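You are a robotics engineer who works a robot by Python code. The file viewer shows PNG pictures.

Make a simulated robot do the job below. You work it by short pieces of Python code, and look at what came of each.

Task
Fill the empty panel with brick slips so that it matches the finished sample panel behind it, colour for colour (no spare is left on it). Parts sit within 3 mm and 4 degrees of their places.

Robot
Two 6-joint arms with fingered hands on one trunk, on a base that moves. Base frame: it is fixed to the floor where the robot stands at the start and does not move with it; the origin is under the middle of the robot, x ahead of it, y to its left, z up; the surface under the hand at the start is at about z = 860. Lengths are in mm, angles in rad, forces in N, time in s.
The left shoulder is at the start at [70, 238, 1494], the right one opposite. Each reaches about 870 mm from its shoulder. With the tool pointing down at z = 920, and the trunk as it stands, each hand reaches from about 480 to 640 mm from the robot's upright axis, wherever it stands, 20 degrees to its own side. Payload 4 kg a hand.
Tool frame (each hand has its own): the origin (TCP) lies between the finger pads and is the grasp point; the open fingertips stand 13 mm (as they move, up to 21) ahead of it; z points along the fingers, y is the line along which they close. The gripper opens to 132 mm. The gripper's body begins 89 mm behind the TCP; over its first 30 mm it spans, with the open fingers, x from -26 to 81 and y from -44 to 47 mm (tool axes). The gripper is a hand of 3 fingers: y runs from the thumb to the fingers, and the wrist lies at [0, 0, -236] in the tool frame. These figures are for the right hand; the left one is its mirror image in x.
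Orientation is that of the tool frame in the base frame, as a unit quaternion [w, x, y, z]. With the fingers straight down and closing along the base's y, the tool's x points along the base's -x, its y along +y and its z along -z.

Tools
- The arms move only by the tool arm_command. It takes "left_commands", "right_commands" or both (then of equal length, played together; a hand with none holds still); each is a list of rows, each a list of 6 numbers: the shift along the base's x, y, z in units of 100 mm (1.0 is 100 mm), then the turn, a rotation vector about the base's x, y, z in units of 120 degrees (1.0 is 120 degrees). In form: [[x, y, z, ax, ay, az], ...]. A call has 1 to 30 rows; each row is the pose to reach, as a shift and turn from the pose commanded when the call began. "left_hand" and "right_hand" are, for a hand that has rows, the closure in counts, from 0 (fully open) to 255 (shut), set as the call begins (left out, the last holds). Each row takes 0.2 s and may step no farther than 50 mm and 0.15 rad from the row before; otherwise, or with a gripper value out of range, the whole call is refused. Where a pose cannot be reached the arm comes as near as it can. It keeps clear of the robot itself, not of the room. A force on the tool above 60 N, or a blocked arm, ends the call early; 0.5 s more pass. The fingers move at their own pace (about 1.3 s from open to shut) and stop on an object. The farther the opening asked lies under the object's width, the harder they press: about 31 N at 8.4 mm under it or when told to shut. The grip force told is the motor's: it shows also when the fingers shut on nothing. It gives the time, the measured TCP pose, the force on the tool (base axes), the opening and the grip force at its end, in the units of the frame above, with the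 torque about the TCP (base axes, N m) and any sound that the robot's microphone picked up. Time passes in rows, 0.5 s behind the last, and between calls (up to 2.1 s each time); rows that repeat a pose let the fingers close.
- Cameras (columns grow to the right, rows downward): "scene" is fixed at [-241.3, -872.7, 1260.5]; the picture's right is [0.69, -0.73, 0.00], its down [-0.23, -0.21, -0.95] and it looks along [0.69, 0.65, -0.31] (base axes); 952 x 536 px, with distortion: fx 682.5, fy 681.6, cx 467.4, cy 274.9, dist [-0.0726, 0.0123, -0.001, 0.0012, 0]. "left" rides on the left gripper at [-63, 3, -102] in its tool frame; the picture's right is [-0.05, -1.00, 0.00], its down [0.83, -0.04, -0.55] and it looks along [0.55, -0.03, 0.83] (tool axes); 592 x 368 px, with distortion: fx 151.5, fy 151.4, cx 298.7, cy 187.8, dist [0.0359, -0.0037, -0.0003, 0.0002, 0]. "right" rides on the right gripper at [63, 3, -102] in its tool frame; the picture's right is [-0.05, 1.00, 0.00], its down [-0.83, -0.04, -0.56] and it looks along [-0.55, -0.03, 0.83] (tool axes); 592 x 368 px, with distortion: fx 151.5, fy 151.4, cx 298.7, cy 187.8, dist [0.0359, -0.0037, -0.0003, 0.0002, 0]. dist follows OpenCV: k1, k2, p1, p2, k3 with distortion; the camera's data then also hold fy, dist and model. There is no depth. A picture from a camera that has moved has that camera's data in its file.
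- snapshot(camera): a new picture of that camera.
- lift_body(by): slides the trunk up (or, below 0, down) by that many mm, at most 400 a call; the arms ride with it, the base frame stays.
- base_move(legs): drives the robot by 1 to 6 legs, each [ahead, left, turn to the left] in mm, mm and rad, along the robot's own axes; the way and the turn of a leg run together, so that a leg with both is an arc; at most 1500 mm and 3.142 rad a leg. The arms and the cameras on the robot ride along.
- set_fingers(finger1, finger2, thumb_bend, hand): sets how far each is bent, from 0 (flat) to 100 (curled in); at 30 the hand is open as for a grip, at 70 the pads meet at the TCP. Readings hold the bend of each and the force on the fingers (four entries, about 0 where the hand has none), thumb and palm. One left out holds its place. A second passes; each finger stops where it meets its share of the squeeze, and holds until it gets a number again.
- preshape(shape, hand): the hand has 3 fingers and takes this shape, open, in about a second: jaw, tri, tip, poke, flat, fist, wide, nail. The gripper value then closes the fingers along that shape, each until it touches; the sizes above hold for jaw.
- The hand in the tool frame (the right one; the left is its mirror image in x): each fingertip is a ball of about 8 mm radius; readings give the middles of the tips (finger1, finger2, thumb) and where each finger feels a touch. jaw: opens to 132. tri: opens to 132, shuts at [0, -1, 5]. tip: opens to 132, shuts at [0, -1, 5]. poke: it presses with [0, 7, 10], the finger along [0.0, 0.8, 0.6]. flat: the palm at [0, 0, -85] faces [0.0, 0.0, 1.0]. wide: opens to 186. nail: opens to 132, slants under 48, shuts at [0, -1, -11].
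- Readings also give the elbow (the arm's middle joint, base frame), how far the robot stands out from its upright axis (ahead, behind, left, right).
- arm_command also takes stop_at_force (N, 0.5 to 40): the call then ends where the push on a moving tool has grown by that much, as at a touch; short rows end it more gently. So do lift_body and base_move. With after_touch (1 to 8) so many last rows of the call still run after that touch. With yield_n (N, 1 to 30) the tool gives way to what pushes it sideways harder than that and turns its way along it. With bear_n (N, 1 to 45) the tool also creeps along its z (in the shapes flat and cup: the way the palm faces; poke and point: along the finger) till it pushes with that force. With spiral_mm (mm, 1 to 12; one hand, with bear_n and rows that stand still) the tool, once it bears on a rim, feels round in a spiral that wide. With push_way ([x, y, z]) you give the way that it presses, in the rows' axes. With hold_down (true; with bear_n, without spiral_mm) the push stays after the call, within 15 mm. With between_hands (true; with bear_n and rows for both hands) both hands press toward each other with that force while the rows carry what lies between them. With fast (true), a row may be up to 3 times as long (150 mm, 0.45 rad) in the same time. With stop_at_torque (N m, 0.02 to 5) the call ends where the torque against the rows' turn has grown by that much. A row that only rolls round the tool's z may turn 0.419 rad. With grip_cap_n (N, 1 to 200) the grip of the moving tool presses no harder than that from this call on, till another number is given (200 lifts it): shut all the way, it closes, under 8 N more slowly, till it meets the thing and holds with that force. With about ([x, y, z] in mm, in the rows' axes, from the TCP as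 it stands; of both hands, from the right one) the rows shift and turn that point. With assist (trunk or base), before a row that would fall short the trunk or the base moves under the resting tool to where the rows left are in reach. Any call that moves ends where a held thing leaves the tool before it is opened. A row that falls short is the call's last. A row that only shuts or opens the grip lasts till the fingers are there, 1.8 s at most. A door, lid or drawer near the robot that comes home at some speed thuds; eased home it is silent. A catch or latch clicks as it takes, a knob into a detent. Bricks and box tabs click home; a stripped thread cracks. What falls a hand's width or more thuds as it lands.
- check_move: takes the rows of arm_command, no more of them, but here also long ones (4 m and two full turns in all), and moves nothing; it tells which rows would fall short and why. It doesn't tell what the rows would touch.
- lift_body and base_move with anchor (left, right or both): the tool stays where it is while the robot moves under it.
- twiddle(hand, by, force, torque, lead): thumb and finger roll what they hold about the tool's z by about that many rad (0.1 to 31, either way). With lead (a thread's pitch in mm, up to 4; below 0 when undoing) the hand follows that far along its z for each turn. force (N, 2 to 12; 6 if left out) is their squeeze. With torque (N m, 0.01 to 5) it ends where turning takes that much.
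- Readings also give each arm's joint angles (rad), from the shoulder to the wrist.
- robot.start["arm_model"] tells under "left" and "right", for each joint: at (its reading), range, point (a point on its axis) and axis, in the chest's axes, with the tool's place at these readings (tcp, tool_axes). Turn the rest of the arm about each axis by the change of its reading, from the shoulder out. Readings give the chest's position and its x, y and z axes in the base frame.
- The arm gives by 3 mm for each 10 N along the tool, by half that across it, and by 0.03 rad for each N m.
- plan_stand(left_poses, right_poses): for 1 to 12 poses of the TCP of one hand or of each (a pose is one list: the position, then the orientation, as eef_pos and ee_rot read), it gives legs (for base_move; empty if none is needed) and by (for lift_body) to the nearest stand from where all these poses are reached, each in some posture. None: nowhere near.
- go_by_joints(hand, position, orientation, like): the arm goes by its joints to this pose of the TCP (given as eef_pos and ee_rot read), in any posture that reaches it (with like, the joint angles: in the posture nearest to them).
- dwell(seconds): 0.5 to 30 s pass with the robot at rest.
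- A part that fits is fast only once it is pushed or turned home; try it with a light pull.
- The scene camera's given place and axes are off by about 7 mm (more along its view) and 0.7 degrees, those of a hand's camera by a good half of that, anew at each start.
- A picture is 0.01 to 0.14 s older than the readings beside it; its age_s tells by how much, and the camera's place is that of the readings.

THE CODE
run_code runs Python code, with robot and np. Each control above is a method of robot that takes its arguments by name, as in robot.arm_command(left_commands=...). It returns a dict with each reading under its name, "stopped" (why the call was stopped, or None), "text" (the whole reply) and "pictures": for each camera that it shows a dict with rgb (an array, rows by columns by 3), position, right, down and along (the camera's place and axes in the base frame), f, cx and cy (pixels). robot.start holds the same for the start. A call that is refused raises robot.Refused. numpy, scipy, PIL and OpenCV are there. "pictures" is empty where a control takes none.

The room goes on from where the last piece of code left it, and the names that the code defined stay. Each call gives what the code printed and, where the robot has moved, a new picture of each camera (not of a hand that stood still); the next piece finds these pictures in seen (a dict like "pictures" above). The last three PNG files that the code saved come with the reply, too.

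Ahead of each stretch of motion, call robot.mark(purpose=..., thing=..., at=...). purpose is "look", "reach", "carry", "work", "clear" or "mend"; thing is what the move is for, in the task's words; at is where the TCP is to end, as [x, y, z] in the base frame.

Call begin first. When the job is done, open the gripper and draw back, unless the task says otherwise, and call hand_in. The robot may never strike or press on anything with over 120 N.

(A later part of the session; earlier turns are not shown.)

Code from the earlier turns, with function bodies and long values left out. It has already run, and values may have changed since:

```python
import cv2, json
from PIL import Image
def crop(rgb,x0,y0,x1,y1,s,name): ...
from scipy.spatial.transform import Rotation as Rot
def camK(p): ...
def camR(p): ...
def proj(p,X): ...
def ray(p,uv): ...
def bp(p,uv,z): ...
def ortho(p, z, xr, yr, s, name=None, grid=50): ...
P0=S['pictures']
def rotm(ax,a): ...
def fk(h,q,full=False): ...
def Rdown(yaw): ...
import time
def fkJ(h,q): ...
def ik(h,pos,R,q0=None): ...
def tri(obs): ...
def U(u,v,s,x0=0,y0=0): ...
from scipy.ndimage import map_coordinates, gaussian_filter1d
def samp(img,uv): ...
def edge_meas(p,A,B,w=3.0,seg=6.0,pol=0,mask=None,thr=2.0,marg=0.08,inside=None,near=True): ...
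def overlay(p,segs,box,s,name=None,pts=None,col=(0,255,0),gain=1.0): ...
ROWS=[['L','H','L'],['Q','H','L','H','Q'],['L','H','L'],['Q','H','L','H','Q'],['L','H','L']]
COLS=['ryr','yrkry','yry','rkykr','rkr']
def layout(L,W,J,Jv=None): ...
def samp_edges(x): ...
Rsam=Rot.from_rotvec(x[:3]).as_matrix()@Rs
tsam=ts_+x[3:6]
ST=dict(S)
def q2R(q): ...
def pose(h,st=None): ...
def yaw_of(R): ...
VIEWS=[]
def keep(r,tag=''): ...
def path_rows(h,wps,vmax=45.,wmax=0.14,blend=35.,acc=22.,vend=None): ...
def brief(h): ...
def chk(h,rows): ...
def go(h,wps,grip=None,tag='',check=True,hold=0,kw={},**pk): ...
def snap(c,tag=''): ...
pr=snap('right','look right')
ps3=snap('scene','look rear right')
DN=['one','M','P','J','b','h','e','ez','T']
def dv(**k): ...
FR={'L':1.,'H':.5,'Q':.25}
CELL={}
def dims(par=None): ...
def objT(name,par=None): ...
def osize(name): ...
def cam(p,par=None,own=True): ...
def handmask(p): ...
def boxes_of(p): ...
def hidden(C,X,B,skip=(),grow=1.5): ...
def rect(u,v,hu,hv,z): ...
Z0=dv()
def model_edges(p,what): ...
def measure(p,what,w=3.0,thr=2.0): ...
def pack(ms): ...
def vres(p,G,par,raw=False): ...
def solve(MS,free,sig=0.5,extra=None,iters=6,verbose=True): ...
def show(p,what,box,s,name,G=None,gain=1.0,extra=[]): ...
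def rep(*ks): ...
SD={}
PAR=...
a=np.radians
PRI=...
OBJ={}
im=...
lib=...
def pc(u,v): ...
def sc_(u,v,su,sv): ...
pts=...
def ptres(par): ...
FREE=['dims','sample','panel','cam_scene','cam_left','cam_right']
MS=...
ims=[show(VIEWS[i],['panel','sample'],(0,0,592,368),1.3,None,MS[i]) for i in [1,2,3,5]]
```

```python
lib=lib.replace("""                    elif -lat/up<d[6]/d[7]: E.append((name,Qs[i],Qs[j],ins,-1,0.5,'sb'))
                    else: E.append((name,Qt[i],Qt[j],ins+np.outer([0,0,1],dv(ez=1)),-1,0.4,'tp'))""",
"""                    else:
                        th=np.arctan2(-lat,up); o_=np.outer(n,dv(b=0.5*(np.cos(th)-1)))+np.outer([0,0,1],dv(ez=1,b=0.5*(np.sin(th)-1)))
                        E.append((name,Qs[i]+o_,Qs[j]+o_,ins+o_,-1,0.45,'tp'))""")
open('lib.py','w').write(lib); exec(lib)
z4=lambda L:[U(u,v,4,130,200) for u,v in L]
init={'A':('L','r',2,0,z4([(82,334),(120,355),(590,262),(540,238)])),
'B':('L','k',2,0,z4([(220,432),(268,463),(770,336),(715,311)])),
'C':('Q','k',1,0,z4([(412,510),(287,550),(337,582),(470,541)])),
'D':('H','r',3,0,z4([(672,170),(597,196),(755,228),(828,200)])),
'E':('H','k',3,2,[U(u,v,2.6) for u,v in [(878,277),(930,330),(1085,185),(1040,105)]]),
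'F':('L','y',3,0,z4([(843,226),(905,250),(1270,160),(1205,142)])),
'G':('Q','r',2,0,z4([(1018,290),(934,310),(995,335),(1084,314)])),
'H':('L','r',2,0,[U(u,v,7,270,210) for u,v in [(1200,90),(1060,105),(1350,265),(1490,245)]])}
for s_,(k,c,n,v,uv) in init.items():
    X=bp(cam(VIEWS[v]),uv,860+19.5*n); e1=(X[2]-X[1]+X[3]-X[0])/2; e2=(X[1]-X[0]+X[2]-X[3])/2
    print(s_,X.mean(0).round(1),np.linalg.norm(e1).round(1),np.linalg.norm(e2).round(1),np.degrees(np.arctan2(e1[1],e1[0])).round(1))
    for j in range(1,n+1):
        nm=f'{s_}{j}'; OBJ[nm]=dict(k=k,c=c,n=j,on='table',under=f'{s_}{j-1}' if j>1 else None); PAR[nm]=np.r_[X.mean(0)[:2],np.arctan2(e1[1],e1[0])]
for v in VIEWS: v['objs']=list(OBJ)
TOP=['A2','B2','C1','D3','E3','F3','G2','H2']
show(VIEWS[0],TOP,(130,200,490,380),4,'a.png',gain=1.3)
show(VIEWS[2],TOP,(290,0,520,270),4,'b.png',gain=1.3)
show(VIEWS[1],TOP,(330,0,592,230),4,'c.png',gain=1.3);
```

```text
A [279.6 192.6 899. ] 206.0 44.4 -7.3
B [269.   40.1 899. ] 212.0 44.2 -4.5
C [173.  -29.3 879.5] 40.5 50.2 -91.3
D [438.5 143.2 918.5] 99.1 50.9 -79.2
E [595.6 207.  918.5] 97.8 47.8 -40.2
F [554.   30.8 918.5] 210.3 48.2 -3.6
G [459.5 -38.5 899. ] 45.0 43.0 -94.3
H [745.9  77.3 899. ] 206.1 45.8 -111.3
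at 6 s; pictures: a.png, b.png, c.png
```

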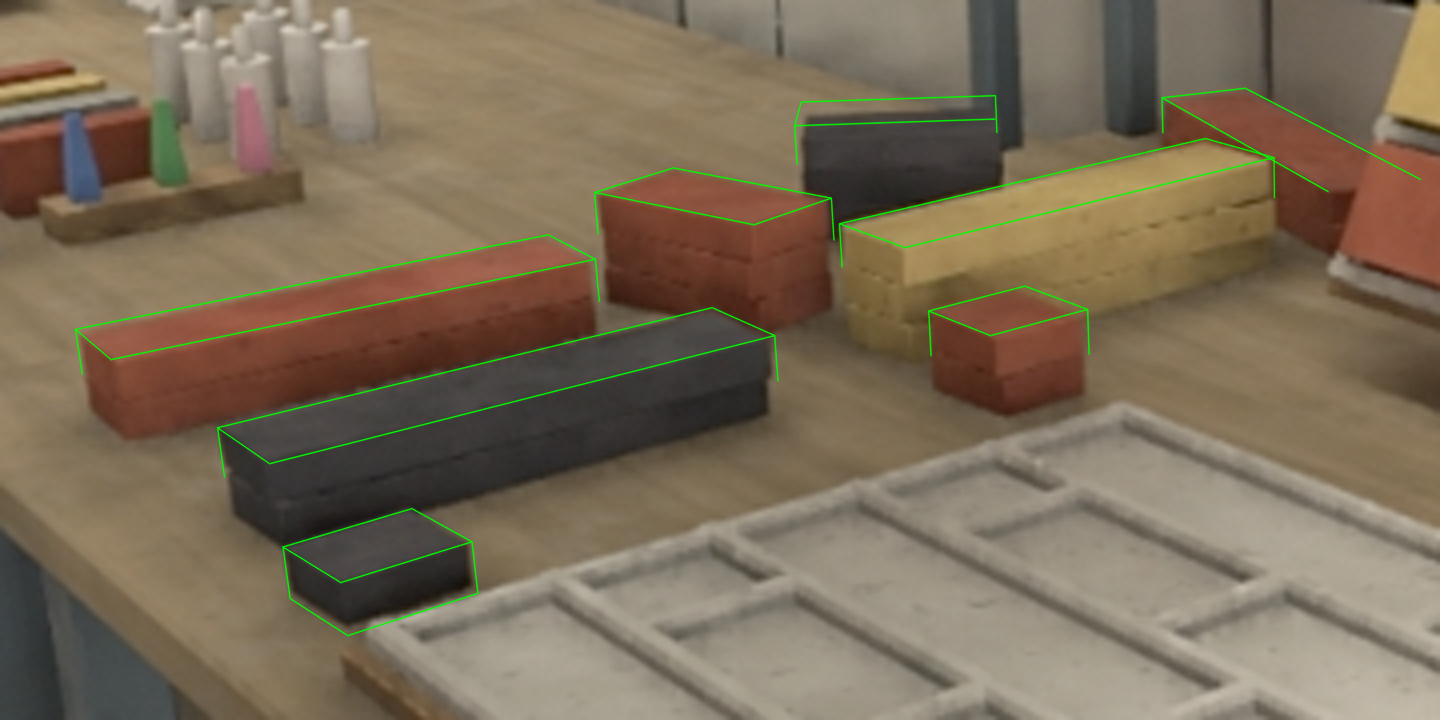

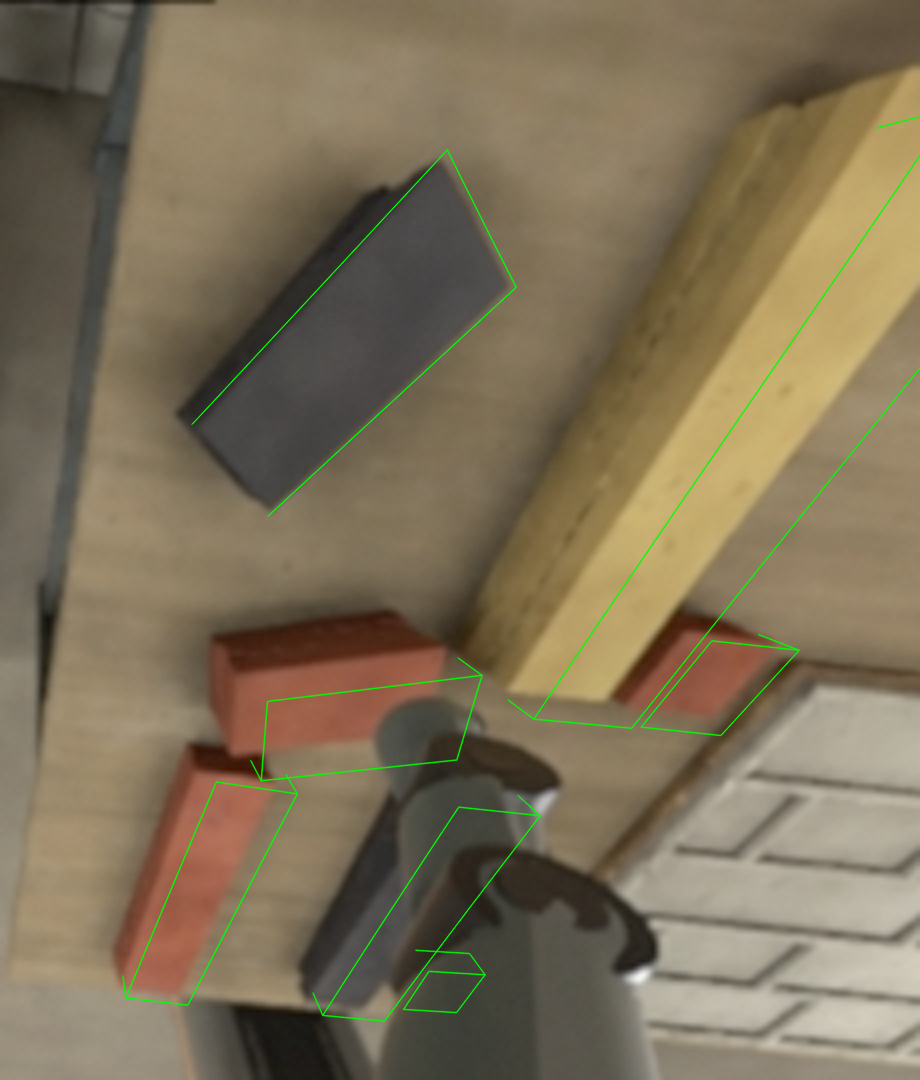

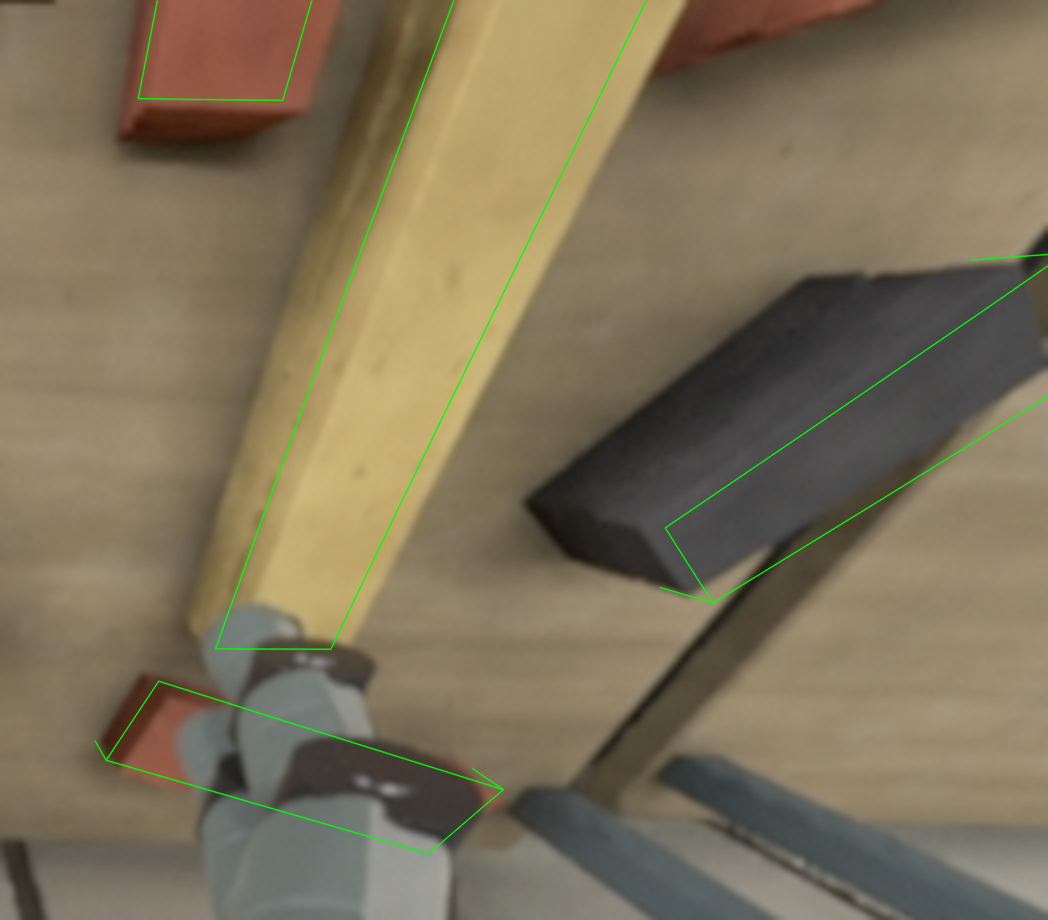

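```python
PAR['dims'][7]=18; PAR['ztab'][0]=859; PRI['dims']=(np.array([224.5,62,12,8.5,8.5,2.5,4,18.]),[3,1,1,2,2,1,1.5,2])
for s_,(k,c,n,v,uv) in init.items():
    X=bp(cam(VIEWS[v]),uv,859+18*n); e1=(X[2]-X[1]+X[3]-X[0])/2
    for j in range(1,n+1): PAR[f'{s_}{j}']=np.r_[X.mean(0)[:2],np.arctan2(e1[1],e1[0])]
FREE=['dims','ztab','sample','panel','cam_scene','cam_left','cam_right']
def setpri(n,s=8,sa=6): PRI[n]=(PAR[n].copy(),[s,s,np.radians(sa)])
for n in OBJ: setpri(n)
for w in [4,3,2]:
    MS={i:pack(measure(VIEWS[i],['sample','panel'],2)+measure(VIEWS[i],TOP,w)) for i in [0,1,2,3,5]}
    solve(MS,FREE+TOP,iters=4)
    for n in OBJ:
        if n not in TOP: PAR[n]=PAR[[t for t in TOP if t[0]==n[0]][0]].copy()
rep(*FREE,*TOP)
show(VIEWS[0],TOP,(130,200,490,380),4,'a.png',gain=1.3)
i1=show(VIEWS[2],TOP,(300,0,570,260),3,None,gain=1.3)
i2=show(VIEWS[1],TOP,(340,0,592,260),3,None,gain=1.3); Image.fromarray(np.hstack([i1,i2])).save('b.png')
```

```text
0:s n1247 m0.11 1:r n298 m0.15 2:l n279 m0.16 3:r n363 m0.25 5:r n193 m0.17
0:s n1249 m0.11 1:r n303 m0.15 2:l n279 m0.17 3:r n365 m0.26 5:r n194 m0.16
0:s n1244 m0.11 1:r n302 m0.15 2:l n278 m0.17 3:r n365 m0.25 5:r n194 m0.15
dims [224.49, 62.07, 12.01, 7.08, 10.56, 2.5, 5.61, 17.96] +- [0.23, 0.07, 0.08, 0.39, 0.39, 1.0, 0.36, 0.48]
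ztab [859.27] +- [2.29]
sample [0.85, -0.92, -1.45, 600.74, -413.04, 1057.25] +- [0.0, 0.0, 0.0, 0.34, 0.3, 2.13]
panel [272.17, -387.1, 881.37, -94.57] +- [0.32, 0.34, 2.12, 0.08]
cam_scene [0.03, 0.52, 0.25, 7.0, 4.83, -5.45] +- [0.05, 0.07, 0.05, 1.25, 2.16, 1.1]
cam_left [0.17, -0.41, 0.14, -1.09, 0.43, 2.21] +- [0.18, 0.14, 0.12, 1.42, 1.7, 2.1]
cam_right [-0.11, 0.28, 0.05, -0.76, 0.86, -3.62] +- [0.08, 0.04, 0.03, 0.39, 1.22, 1.78]
A2 [283.9, 202.16, -5.54] +- [1.54, 1.26, 0.74]
B2 [273.67, 50.1, -4.97] +- [1.76, 1.88, 1.34]
C1 [174.78, -24.36, -92.67] +- [1.6, 2.8, 4.52]
D3 [449.57, 160.59, -79.57] +- [1.16, 1.66, 1.85]
E3 [595.68, 204.25, -39.61] +- [0.84, 0.97, 0.84]
F3 [564.49, 44.31, -4.25] +- [0.9, 0.63, 0.28]
G2 [467.46, -28.61, -95.31] +- [1.33, 1.0, 3.6]
H2 [756.8, 87.1, -110.82] +- [1.74, 2.01, 0.87]
at 6 s; pictures: a.png, b.png
```

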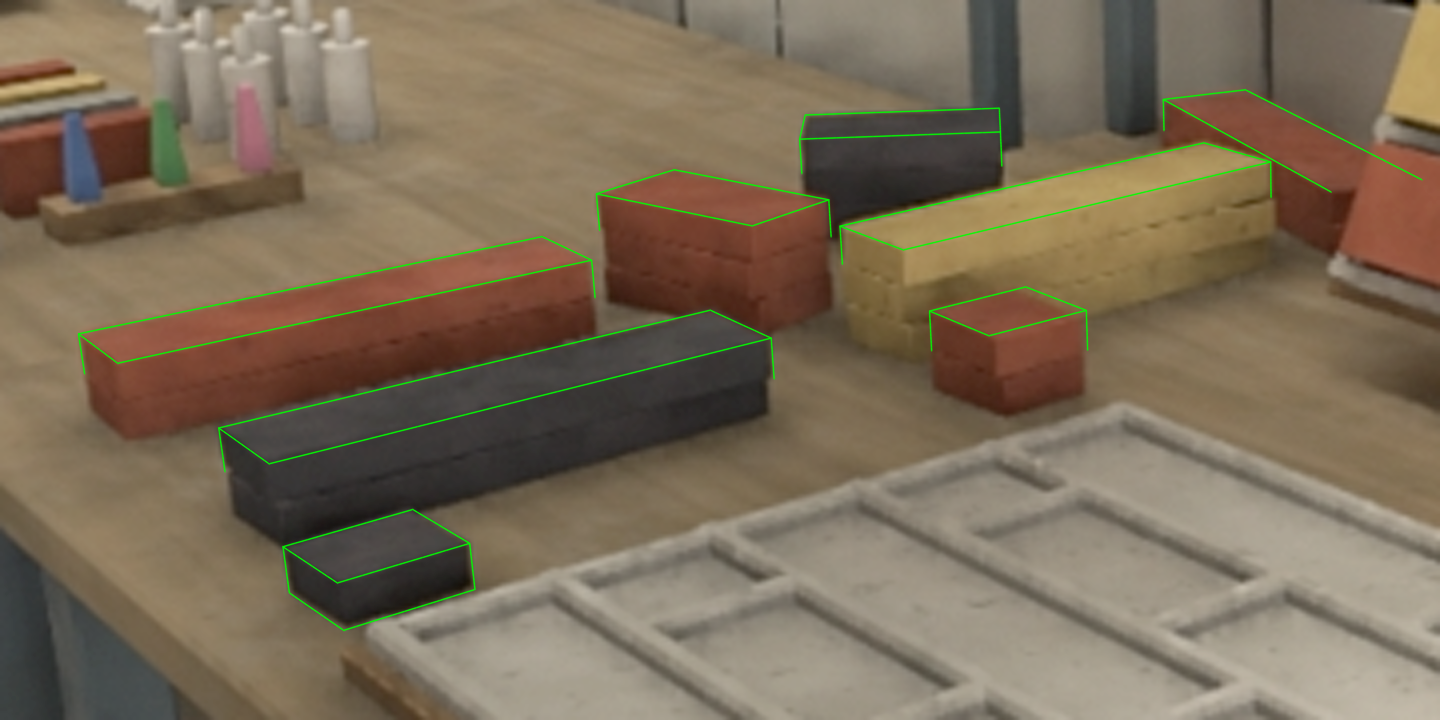

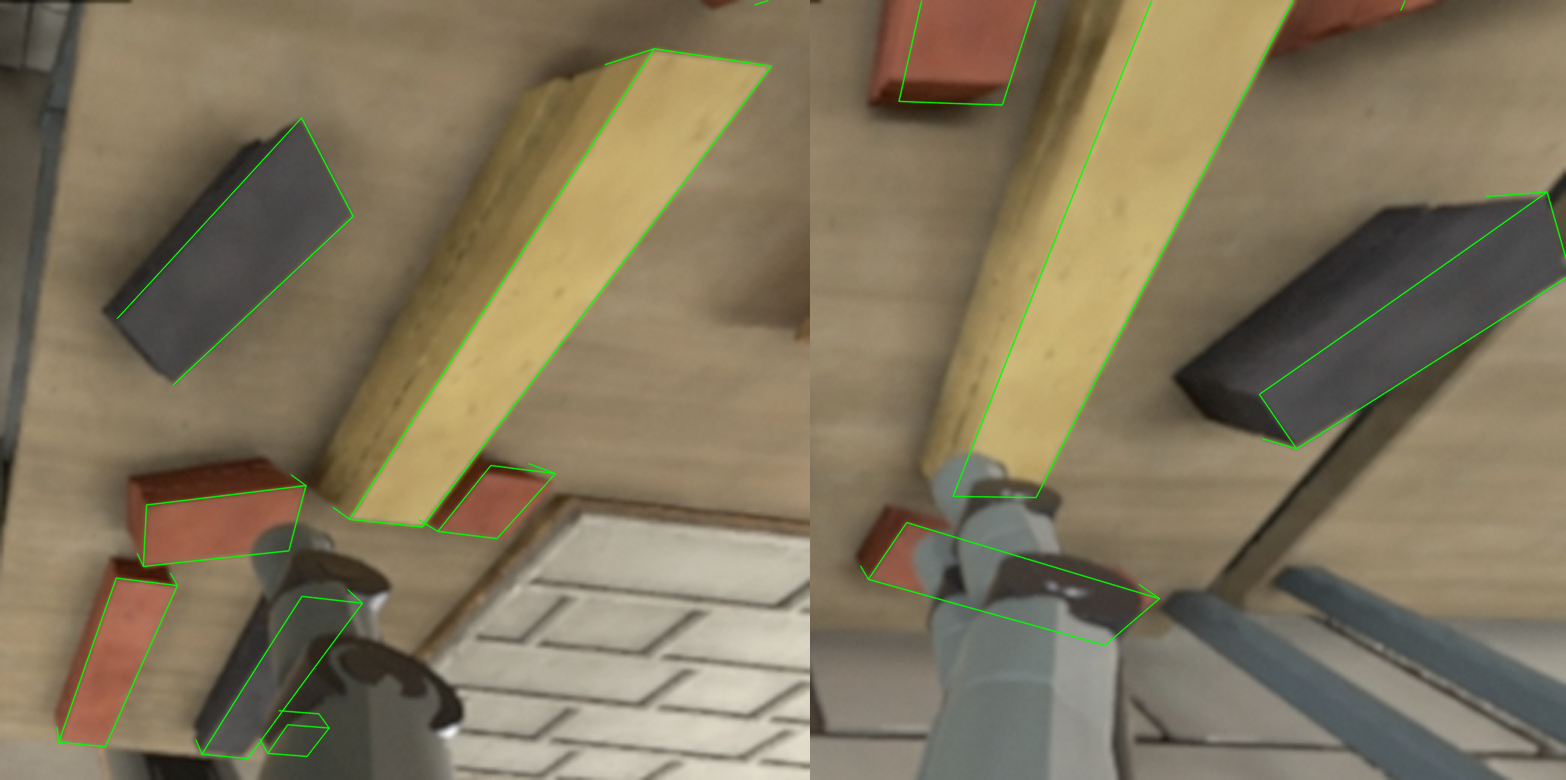

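```python
for n in ['G2','C1']:
  base=PAR[n].copy(); best=None
  for rot in [0,90]:
    PAR[n]=base+[0,0,np.radians(rot)]; setpri(n)
    if n=='G2': PAR['G1']=PAR[n].copy()
    for w in [4,3,2.5]:
        M2={i:pack(measure(VIEWS[i],[n],w)) for i in [0,1,2]}; solve(M2,[n],iters=3,verbose=False)
    r=np.concatenate([vres(VIEWS[i],M2[i],PAR,True) for i in M2]); print(n,rot,len(r),np.abs(r).mean().round(2)); rep(n)
    if best is None or np.abs(r).mean()<best[0]: best=(np.abs(r).mean(),PAR[n].copy())
  PAR[n]=best[1]; setpri(n)
PAR['G1']=PAR['G2'].copy()
GX=np.arange(0,751,25); GY=np.arange(50,901,25)
def reachmap(zrel):
    Q=np.full((len(GX),len(GY),7),np.nan)
    for i,x in enumerate(GX):
        for j,y in enumerate(GY):
            D=np.linalg.norm([x-65,y-237,zrel+236])
            if D>640 or D<330: continue
            az=np.arctan2(y-237,x-65)
            q,e,mg=ik('left',np.array([x,y,zrel]),Rdown(-np.pi/2),np.array([0.2,0.2+0.5*max(az,0),0,1.4,0.2+0.5*max(az,0),-1.5,0.]))
            if e<1: Q[i,j]=q
    return Q
t0=time.time(); RM={z:reachmap(z) for z in [-605,-555,-505,-455,-405]}; print(time.time()-t0)
def okq(Q): 
    with np.errstate(invalid='ignore'):
        return (Q[...,1]>-0.07)&(Q[...,0]>-0.95)&(Q[...,3]>0.4)&(Q[...,3]<2.35)&(np.abs(Q[...,5])<1.93)&(np.abs(Q[...,5])>0.4)
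for za,zb in [(-605,-505),(-555,-455),(-505,-405)]:
    print('trunk',-605-za); m=okq(RM[za])&okq(RM[zb])
    for i in range(len(GX)-1,3,-2): print('%4d'%GX[i],''.join('#' if v else '.' for v in m[i,::-1]))
```

```text
G2 0 24 0.97
G2 [466.51, -28.43, -95.75] +- [1.33, 0.92, 3.64]
G2 90 26 0.21
G2 [464.16, -31.03, -5.88] +- [0.54, 0.73, 2.15]
C1 0 12 0.49
C1 [174.74, -24.54, -93.41] +- [1.23, 2.17, 4.42]
C1 90 16 0.96
C1 [174.72, -21.59, -1.53] +- [1.72, 2.18, 4.33]
34.888739824295044
trunk 0
 750 ...................................
 700 ...................................
 650 ...................................
 600 ...................................
 550 ....................########.......
 500 ................############.......
 450 .............###############.......
 400 ...........#################.......
 350 ..........##################.......
 300 .........###################.......
 250 ........##.........######..........
 200 .....................#.............
 150 ...................................
 100 ...................................
trunk -50
 750 ...................................
 700 ...................................
 650 ...................................
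 600 ......................######.......
 550 .................###########.......
 500 ..............##############.......
 450 ...........#############...........
 400 ..........##############...........
 350 ........#################..........
 300 .......##..........#####...........
 250 ......#............................
 200 ...................................
 150 ...................................
 100 ...................................
trunk -100
 750 ...................................
 700 ...................................
 650 ...................................
 600 ...................#########.......
 550 ...............########............
 500 ............#########..............
 450 ..........###########..............
 400 ........##############.............
 350 .......###........#####............
 300 ......#............................
 250 ...................................
 200 ...................................
 150 ...................................
 100 ...................................
at 6 s; pictures: none, as the robot has not moved
```

```python
def circ(c,X,r,n=40):
    d=X-c['position']; D=np.linalg.norm(d); d/=D; a=np.cross(d,[0.3,0.5,0.8]); a/=np.linalg.norm(a); b=np.cross(d,a); th=np.linspace(0,2*np.pi,n)
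    return X-d*r*r/D+r*np.sqrt(1-r*r/D/D)*(np.outer(np.cos(th),a)+np.outer(np.sin(th),b))
def tipview(p,h,s=9,hw=22):
    c=cam(p); T,R=pose(h,p['st']); tips=[T+R@np.array(t) for t in p['st'][h+'_fingertips']]
    segs=[]
    for X in tips:
        C=circ(c,X,8); segs+=list(zip(C[:-1],C[1:]))
    out=[]
    for X in [(tips[0]+tips[1])/2,tips[2]]:
        u,v=np.round(proj(c,X)); out.append(overlay(c,segs,(u-hw,v-hw,u+hw,v+hw),s,gain=1.3))
    return np.hstack(out)
Image.fromarray(np.vstack([np.hstack([tipview(VIEWS[2],'left'),tipview(VIEWS[3],'right')]),np.hstack([tipview(VIEWS[6],'left'),tipview(VIEWS[6],'right')]),np.hstack([tipview(VIEWS[0],'right'),tipview(VIEWS[4],'right')])])).save('a.png')
```

```text
at 6 s; pictures: a.png
```

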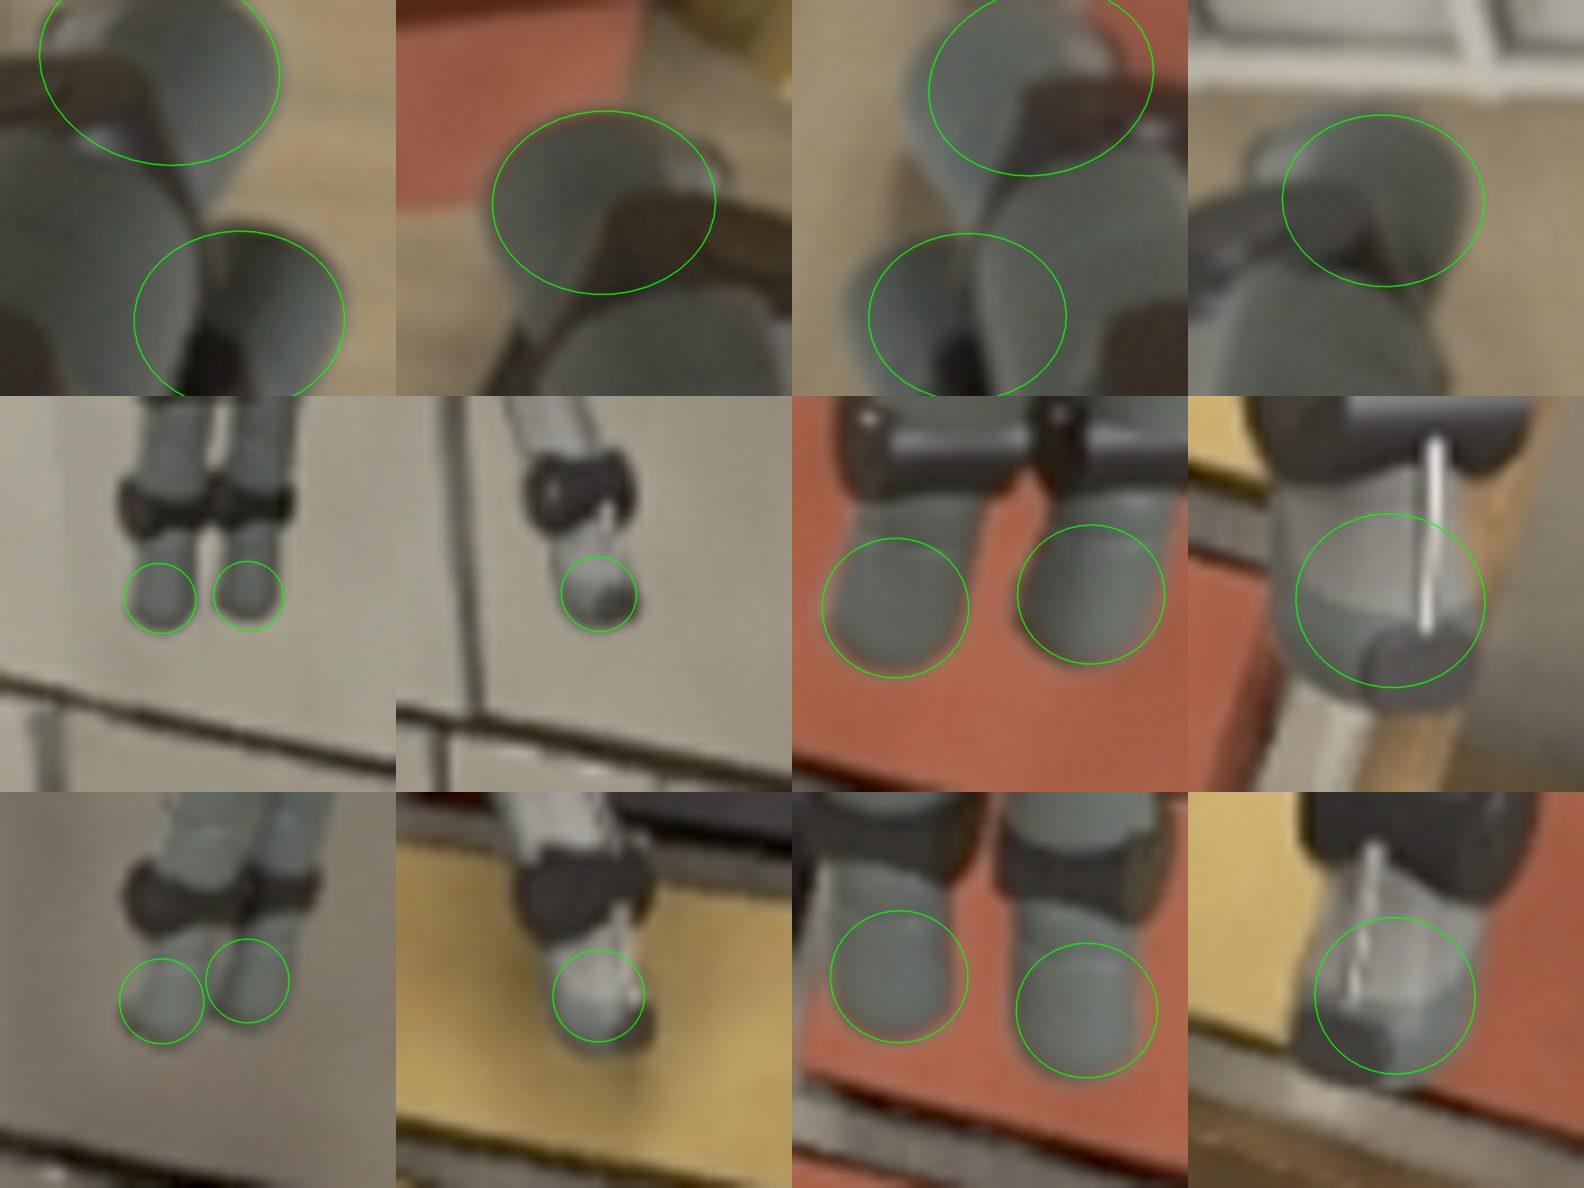

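```python
from scipy.ndimage import distance_transform_edt
OKM=okq(RM[-605])&okq(RM[-505]); 
def interp(Mp,x,y):
    return map_coordinates(Mp,[(x-GX[0])/25,(y-GY[0])/25],order=1,mode='constant',cval=0)
Q7=np.nan_to_num(RM[-555][...,6]); OKF=OKM.astype(float)
def cellpose(key):
    u,v,k,c=CELL[key]; R,t=objT('panel'); d=dims()
    X=R@np.array([u*d[1],v*d[2],0])+t; return np.array([X[0],X[1],PAR['panel'][3]])
bx,by,bh=np.meshgrid(np.arange(-400,26,25.),np.arange(-900,51,25.),np.radians(np.arange(-60,1,15.)),indexing='ij')
BS=np.c_[bx.ravel(),by.ravel(),bh.ravel()]
edge=122-0.08*(318-BS[:,1])-BS[:,0]
BS=BS[(edge>=np.where(BS[:,2]<-0.3,125,100))&(np.hypot(BS[:,0]-175,BS[:,1]-250)>305)]
def rel(B,xy):
    B=np.atleast_2d(B); dx,dy=xy[0]-B[:,0],xy[1]-B[:,1]; c,s=np.cos(B[:,2]),np.sin(B[:,2]); return c*dx+s*dy,-s*dx+c*dy
def plan(seq,b0,hand0):
    """seq: list of xy. DP over stands; cost in seconds"""
    prev=np.array([b0]); pc_=np.zeros(1); pr_=np.array([hand0]); hist=[]
    for xy in seq:
        x,y=rel(BS,xy); ok=interp(OKF,x,y)>0.99; B=BS[ok]; rr=np.c_[x[ok],y[ok]]
        xb,yb=rel(prev,xy); okp=interp(OKF,xb,yb)>0.99
        if len(hist)==0 and okp.any(): B=np.vstack([B,prev]); rr=np.vstack([rr,np.c_[xb,yb]])
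        if not len(B): print('none for',xy); return
        dt=np.linalg.norm(B[:,None,:2]-prev[None,:,:2],axis=2); da=np.abs(B[:,None,2]-prev[None,:,2])
        c=np.where(dt+da>1e-6,2.5,0)+np.hypot(dt/200,da/0.45)+np.linalg.norm(rr[:,None]-pr_[None],axis=2)/260+pc_[None]
        hist.append((B,c.argmin(1),rr)); pc_=c.min(1); prev=B; pr_=rr
    i=pc_.argmin(); out=[]; print('cost',pc_[i].round(1))
    for B,bk,rr in hist[::-1]: out.append((B[i],rr[i])); i=bk[i]
    return out[::-1]
jobs=[('G2',(3,0)),('G1',(3,4)),('F3',(3,2)),('F2',(2,0)),('F1',(2,2)),('E3',(4,1)),('B2',(1,2)),('A2',(0,0)),('A1',(0,2)),('D3',(2,1)),('D2',(1,1)),('D1',(1,3)),('E2',(3,1)),('E1',(3,3))]
seq=[p for n,k in jobs for p in (PAR[n][:2],cellpose(k)[:2])]
out=plan(seq,[0,0,0.],[535,314])
for nm,(b,r_) in zip([a for j in jobs for a in j],out): print(nm,b[:2],np.degrees(b[2]).round(),r_.round())
for tgt,yw in [((200,-380,960),-90),((230,-330,970),-90),((150,-330,950),-90)]:
    rows=path_rows('right',[((330,-520,990),np.radians(-70)),(tgt,np.radians(yw))],blend=80); print(tgt,len(rows),chk('right',rows))
```

```text
cost 97.4
G2 [-175. -100.] -30.0 [519. 379.]
(3, 0) [-175. -100.] -30.0 [478. 230.]
G1 [-175. -100.] -30.0 [519. 379.]
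(3, 4) [-225. -300.] -60.0 [567. 295.]
F3 [-175.  -75.] -60.0 [266. 700.]
(3, 2) [-175.  -75.] -60.0 [529. 282.]
F2 [-175.  -75.] -60.0 [266. 700.]
(2, 0) [-175.  -75.] -60.0 [355. 327.]
F1 [-175.  -75.] -60.0 [266. 700.]
(2, 2) [-225. -175.] -60.0 [571. 229.]
E3 [-25.   0.] -15.0 [547. 358.]
(4, 1) [-175. -525.] -15.0 [518. 271.]
B2 [-175. -525.] -15.0 [285. 672.]
(1, 2) [-175. -525.] -15.0 [335. 238.]
A2 [-200. -350.] -15.0 [324. 659.]
(0, 0) [-200. -350.] -15.0 [313. 229.]
A1 [-200. -350.] -15.0 [324. 659.]
(0, 2) [-400. -375.] -60.0 [415. 378.]
D3 [-200.  -50.] -30.0 [457. 507.]
(2, 1) [-325. -200.] -60.0 [461. 424.]
D2 [-225. -100.] -45.0 [293. 661.]
(1, 1) [-225. -100.] -45.0 [398. 236.]
D1 [-225. -100.] -45.0 [293. 661.]
(1, 3) [-300. -200.] -60.0 [552. 255.]
E2 [-25.   0.] -15.0 [547. 358.]
(3, 1) [-250.  -75.] -45.0 [528. 317.]
E1 [-25.   0.] -15.0 [547. 358.]
(3, 3) [-225. -250.] -60.0 [541. 318.]
(200, -380, 960) 10 every row is in reach
(230, -330, 970) 11 every row is in reach
(150, -330, 950) 12 every row is in reach
at 6 s; pictures: scene
```

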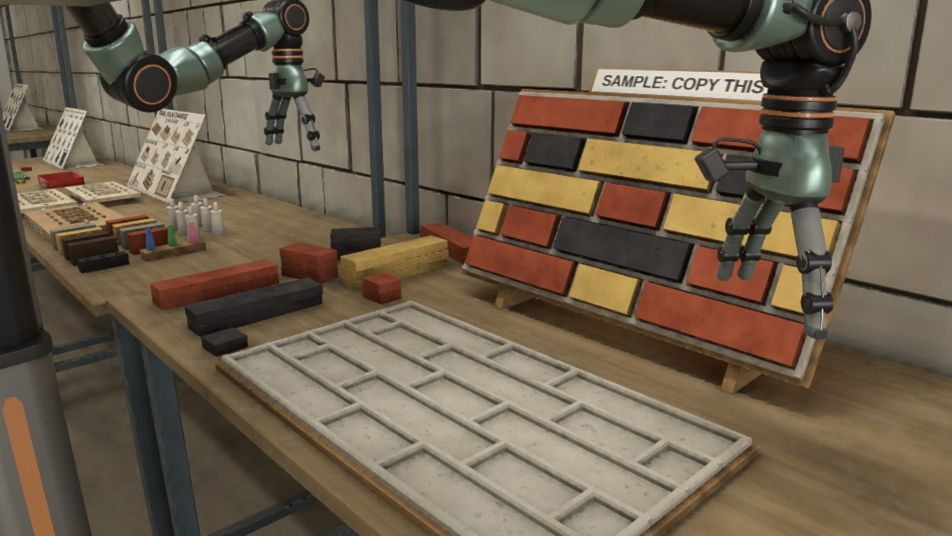

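```python
lib2=r'''
RAD=np.radians
def wrap(a): return (a+np.pi)%(2*np.pi)-np.pi
def basepose(): return np.array(ST['robot x, y, heading'],float)
def drive(b,**kw):
    b0=basepose(); b=np.array(b,float); da=wrap(b[2]-b0[2]); x,y=rel(b0,b[:2]); d=np.array([x[0],y[0]])
    if abs(da)>1e-3:
        V=np.array([[np.sin(da),np.cos(da)-1],[1-np.cos(da),np.sin(da)]])/da; d=np.linalg.solve(V,d)
    r=keep(robot.base_move(legs=[[float(d[0]),float(d[1]),float(da)]],**kw)); print('base',ST['robot x, y, heading'],'wanted',b.round(3),'t',ST['t'],ST['stopped']); return r
def ride(p,yaw,bfrom,bto):
    x,y=rel(bfrom,p[:2]); c,s=np.cos(bto[2]),np.sin(bto[2])
    return np.array([bto[0]+c*x[0]-s*y[0],bto[1]+s*x[0]+c*y[0],p[2]]),yaw-bfrom[2]+bto[2]
def view(c,tag=''):
    v=snap(c,tag); v['objs']=[n for n in OBJ if OBJ[n]['on'] in('table','panel')]
    v['filled']={o['cell'] for o in OBJ.values() if o['on']=='panel'}; v['held']=None
    k='v%d'%v['id']
    if c!='scene': PAR[k]=np.zeros(6); PRI[k]=(np.zeros(6),[0.0015]*3+[0.5]*3)
    return v
def cnt(gap): return int(round(255*(1-gap/132.)))
'''
exec(lib2); open('lib2.py','w').write(lib2)
b1=np.array([-175,-110,RAD(-30)])
hov=np.r_[PAR['G2'][:2],965]; yw=PAR['G2'][2]-np.pi/2
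p_,y_=ride(hov,yw,b1,basepose()); print(p_,np.degrees(y_))
L_=path_rows('left',[(p_,y_)]); R_=path_rows('right',[((330,-520,990),RAD(-65)),((215,-340,965),RAD(-80))],blend=80)
n=max(len(L_),len(R_)); pad=lambda A:np.vstack([A]+[A[-1:]]*(n-len(A)))
print(robot.check_move(left_commands=pad(L_).tolist(),right_commands=pad(R_).tolist())['text'])
robot.mark(purpose='reach',thing='red quarter brick slip',at=hov.round().tolist())
keep(robot.arm_command(left_commands=pad(L_).tolist(),right_commands=pad(R_).tolist(),left_hand=cnt(64))); brief('left'); brief('right')
vA=view('left','pre G2')
r=drive(b1); print(r['text'])
vB=view('left','hover G2'); vS=view('scene','hover G2')
```

```text
[512.6486017  385.96862219 965.        ] -65.8812140968737
every row is in reach
left fingertips at the last pose, as now bent (base frame): [[584.0, 406.0, 962.0], [574.0, 428.0, 962.0], [443.0, 356.0, 963.0]]
right fingertips at the last pose, as now bent (base frame): [[286.0, -315.0, 959.0], [291.0, -338.0, 959.0], [142.0, -352.0, 961.0]]
left t=9.3 pos [510.8 387.7 968. ] yaw -65.76 tilt [-0.19  0.12] F [0.5, 0.2, 0.0] T [-0.03, -0.03, 0.01] gap 63.7 grip 0.0 base [-1.4, -2.0, 0.0] stopped None
right t=9.3 pos [ 215.6 -340.6  963.7] yaw -79.94 tilt [-0.35  0.29] F [0.5, 0.0, 0.8] T [0.03, -0.01, 0.02] gap 132.1 grip 0.0 base [-1.4, -2.0, 0.0] stopped None
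base [-172.0, -106.7, -0.528] wanted [-175.    -110.      -0.524] t 11.4 None
t: 11.4
left_eef_pos: [468.5, -30.7, 965.9]
left_ee_rot: [-0.001, 0.742, 0.67, -0.003]
left_force: [-0.2, 0.0, 0.5]
left_torque: [-0.02, -0.02, -0.02]
left_finger_gap: 63.7
left_grasp_force: 0.1
left_shape: jaw
left_bend: [51.0, 51.0, 51.0]
left_finger forces: [0.0, 0.0, 0.0, 0.0, 0.0, 0.1]
left_fingertips: [[-11.8, 40.3, 5.0], [12.7, 40.2, 5.1], [-0.2, -40.9, 4.2]]
left_joint angles: [0.337, 0.346, 0.0, 1.26, 0.328, -1.616, 0.319]
left_elbow: [171.1, 94.2, 1220.7]
right_eef_pos: [-153.6, -510.9, 963.2]
right_ee_rot: [-0.001, 0.82, 0.573, -0.006]
right_force: [-0.1, -0.6, -0.5]
right_torque: [0.01, 0.01, 0.0]
right_finger_gap: 132.1
right_grasp_force: 0.1
right_shape: jaw
right_bend: [30.0, 30.0, 30.0]
right_finger forces: [0.0, 0.0, 0.0, 0.0, 0.0, 0.0]
right_fingertips: [[11.9, 74.5, 5.6], [-11.7, 74.4, 4.6], [-0.2, -75.1, 3.4]]
right_joint angles: [-0.716, 0.679, 0.0, 2.194, 0.499, -1.386, 0.208]
right_elbow: [-453.7, -454.5, 1287.4]
trunk travel left (down, up): [-940.0, 0.0]
robot x, y, heading: [-172.0, -106.7, -0.528]
stands out: [587.0, 268.0, 438.0, 514.0]
chest position: [-167.6, -107.9, 1493.7]
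chest axes: [[0.8642, -0.5031, -0.0033], [0.5031, 0.8642, -0.0019], [0.0038, 0.0, 1.0]]
at 11 s; pictures: scene, right, left
```

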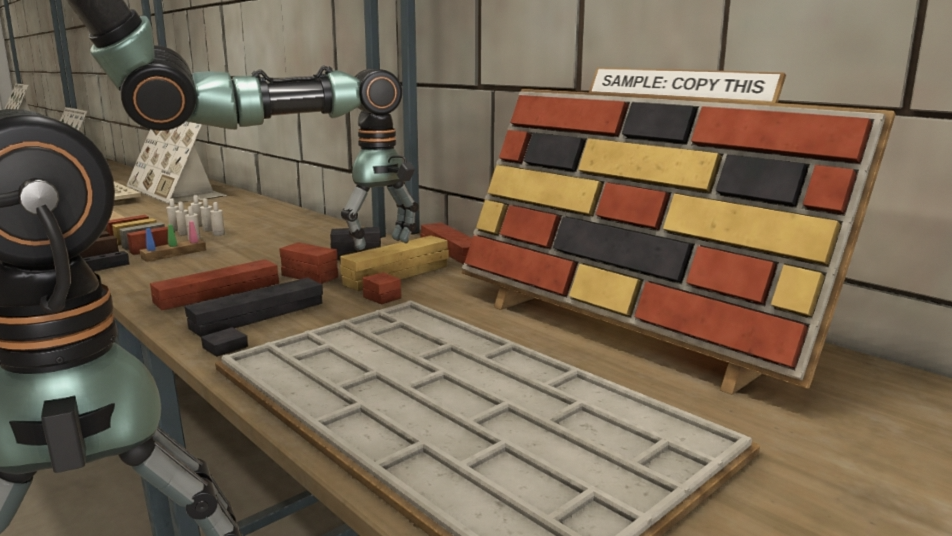

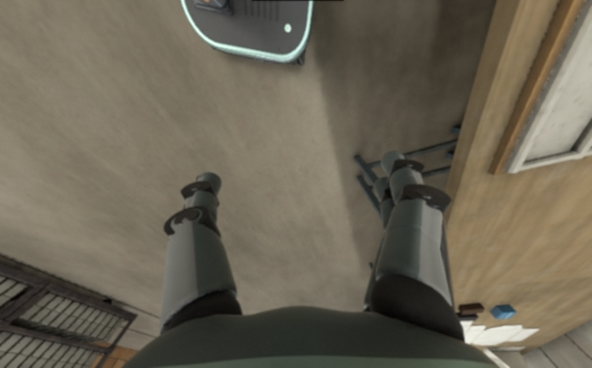

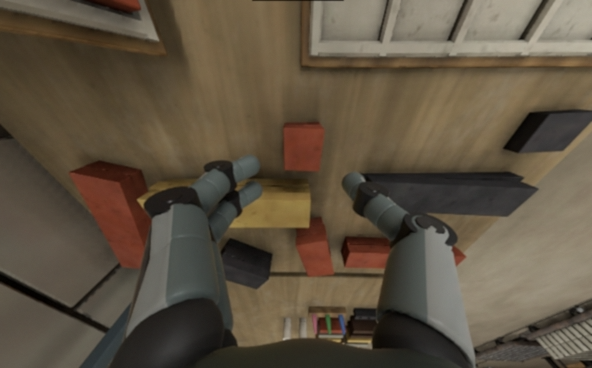

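```python
lib=lib.replace("""k=w([tip[0],s*(0.78*abs(tip[1])+12),tip[2]-20]); j=w([tip[0],s*(0.52*abs(tip[1])+18),tip[2]-44]); b=w([tip[0],s*25,-92])""",
"""ay=abs(tip[1]); k=w([tip[0],s*np.interp(ay,[8,40,75],[26,52,70]),tip[2]-np.interp(ay,[8,40,75],[11,17,20])]); j=w([tip[0],s*np.interp(ay,[8,40,75],[46,56,57]),tip[2]-np.interp(ay,[8,40,75],[34,43,44])]); b=w([tip[0],s*25,-92])""")
open('lib.py','w').write(lib); exec(lib)
print(vA['id'],vB['id'],vS['id'])
for i in [1,2,3,5]:
    k='v%d'%i; PAR[k]=np.zeros(6); PRI[k]=(np.zeros(6),[0.0015]*3+[0.5]*3)
PRI['v%d'%vB['id']]=(np.zeros(6),[0.0015,0.0015,0.005,3,3,0.5])
USE=[0,1,2,3,5,vA['id'],vB['id']]
for w in [4,2]:
    MS={i:pack(measure(VIEWS[i],['sample','panel'] if i!=vA['id'] else [],w if i>6 else 2)+measure(VIEWS[i],TOP,w if i>6 else 2)) for i in USE}
    solve(MS,FREE+TOP+['v%d'%i for i in USE if i],iters=4)
rep(*FREE,*TOP,*['v%d'%i for i in USE if i])
im=show(vB,TOP+['panel'],(0,0,592,368),2.4,None,gain=1.3)
m=cv2.resize(vB['mask'].astype(np.uint8),(im.shape[1],im.shape[0])); cs,_=cv2.findContours(m,cv2.RETR_LIST,cv2.CHAIN_APPROX_NONE); cv2.drawContours(im,cs,-1,(255,0,255),1); Image.fromarray(im).save('a.png')
T_,R_=pose('left'); c=cam(vS)
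segs=[(T_+R_@[0,y,-90],T_+R_@[0,y,20]) for y in range(-80,81,20)]+[(T_+R_@[0,-80,z],T_+R_@[0,80,z]) for z in range(-80,21,20)]
overlay(c,segs,(325,165,435,260),9,'b.png',gain=1.3);
```

```text
7 8 9
0:s n1244 m0.10 1:r n304 m0.14 2:l n279 m0.21 3:r n365 m0.19 5:r n194 m0.17 7:l n11 m0.10 8:l n177 m0.18
0:s n1242 m0.10 1:r n304 m0.15 2:l n279 m0.21 3:r n363 m0.20 5:r n194 m0.17 7:l n11 m0.08 8:l n177 m0.19
dims [224.12, 62.0, 12.0, 7.24, 10.49, 2.5, 5.57, 17.85] +- [0.36, 0.11, 0.08, 0.37, 0.38, 1.0, 0.35, 0.32]
ztab [859.74] +- [2.13]
sample [0.85, -0.92, -1.45, 600.32, -412.38, 1057.19] +- [0.0, 0.0, 0.0, 0.79, 0.8, 2.07]
panel [271.95, -386.85, 881.75, -94.57] +- [0.64, 0.65, 2.07, 0.1]
cam_scene [0.03, 0.49, 0.25, 6.94, 4.69, -4.2] +- [0.06, 0.1, 0.06, 1.7, 2.13, 1.65]
cam_left [0.14, -0.37, 0.15, -1.12, 0.77, 2.93] +- [0.12, 0.11, 0.12, 1.33, 1.48, 1.84]
cam_right [-0.08, 0.28, 0.0, -0.54, 0.39, -3.88] +- [0.1, 0.08, 0.09, 0.74, 1.32, 1.76]
A2 [283.19, 201.97, -5.53] +- [1.29, 0.98, 0.41]
B2 [273.95, 52.02, -6.37] +- [1.21, 0.9, 0.5]
C1 [174.31, -24.65, -92.16] +- [1.06, 0.99, 1.84]
D3 [448.84, 160.73, -79.79] +- [1.0, 1.38, 1.19]
E3 [595.01, 204.23, -39.61] +- [0.96, 1.12, 0.84]
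F3 [563.86, 44.47, -4.21] +- [0.83, 0.89, 0.26]
G2 [463.57, -30.75, -6.0] +- [0.75, 0.83, 1.31]
H2 [755.96, 87.88, -110.78] +- [1.44, 1.48, 0.39]
v1 [0.05, -0.03, 0.0, -0.02, -0.08, -0.16] +- [0.07, 0.08, 0.07, 0.46, 0.47, 0.38]
v2 [0.01, -0.01, -0.0, -0.01, -0.02, 0.02] +- [0.07, 0.08, 0.08, 0.49, 0.49, 0.47]
v3 [0.02, 0.06, 0.03, -0.05, 0.0, 0.18] +- [0.08, 0.07, 0.07, 0.47, 0.47, 0.34]
v5 [0.03, -0.01, -0.02, 0.08, 0.09, 0.03] +- [0.07, 0.07, 0.07, 0.45, 0.46, 0.38]
v7 [0.01, -0.02, -0.01, 0.05, 0.07, -0.09] +- [0.08, 0.08, 0.08, 0.49, 0.49, 0.49]
v8 [-0.0, 0.02, -0.12, -1.08, -0.11, 0.04] +- [0.08, 0.08, 0.13, 1.42, 1.1, 0.46]
at 11 s; pictures: a.png, b.png
```

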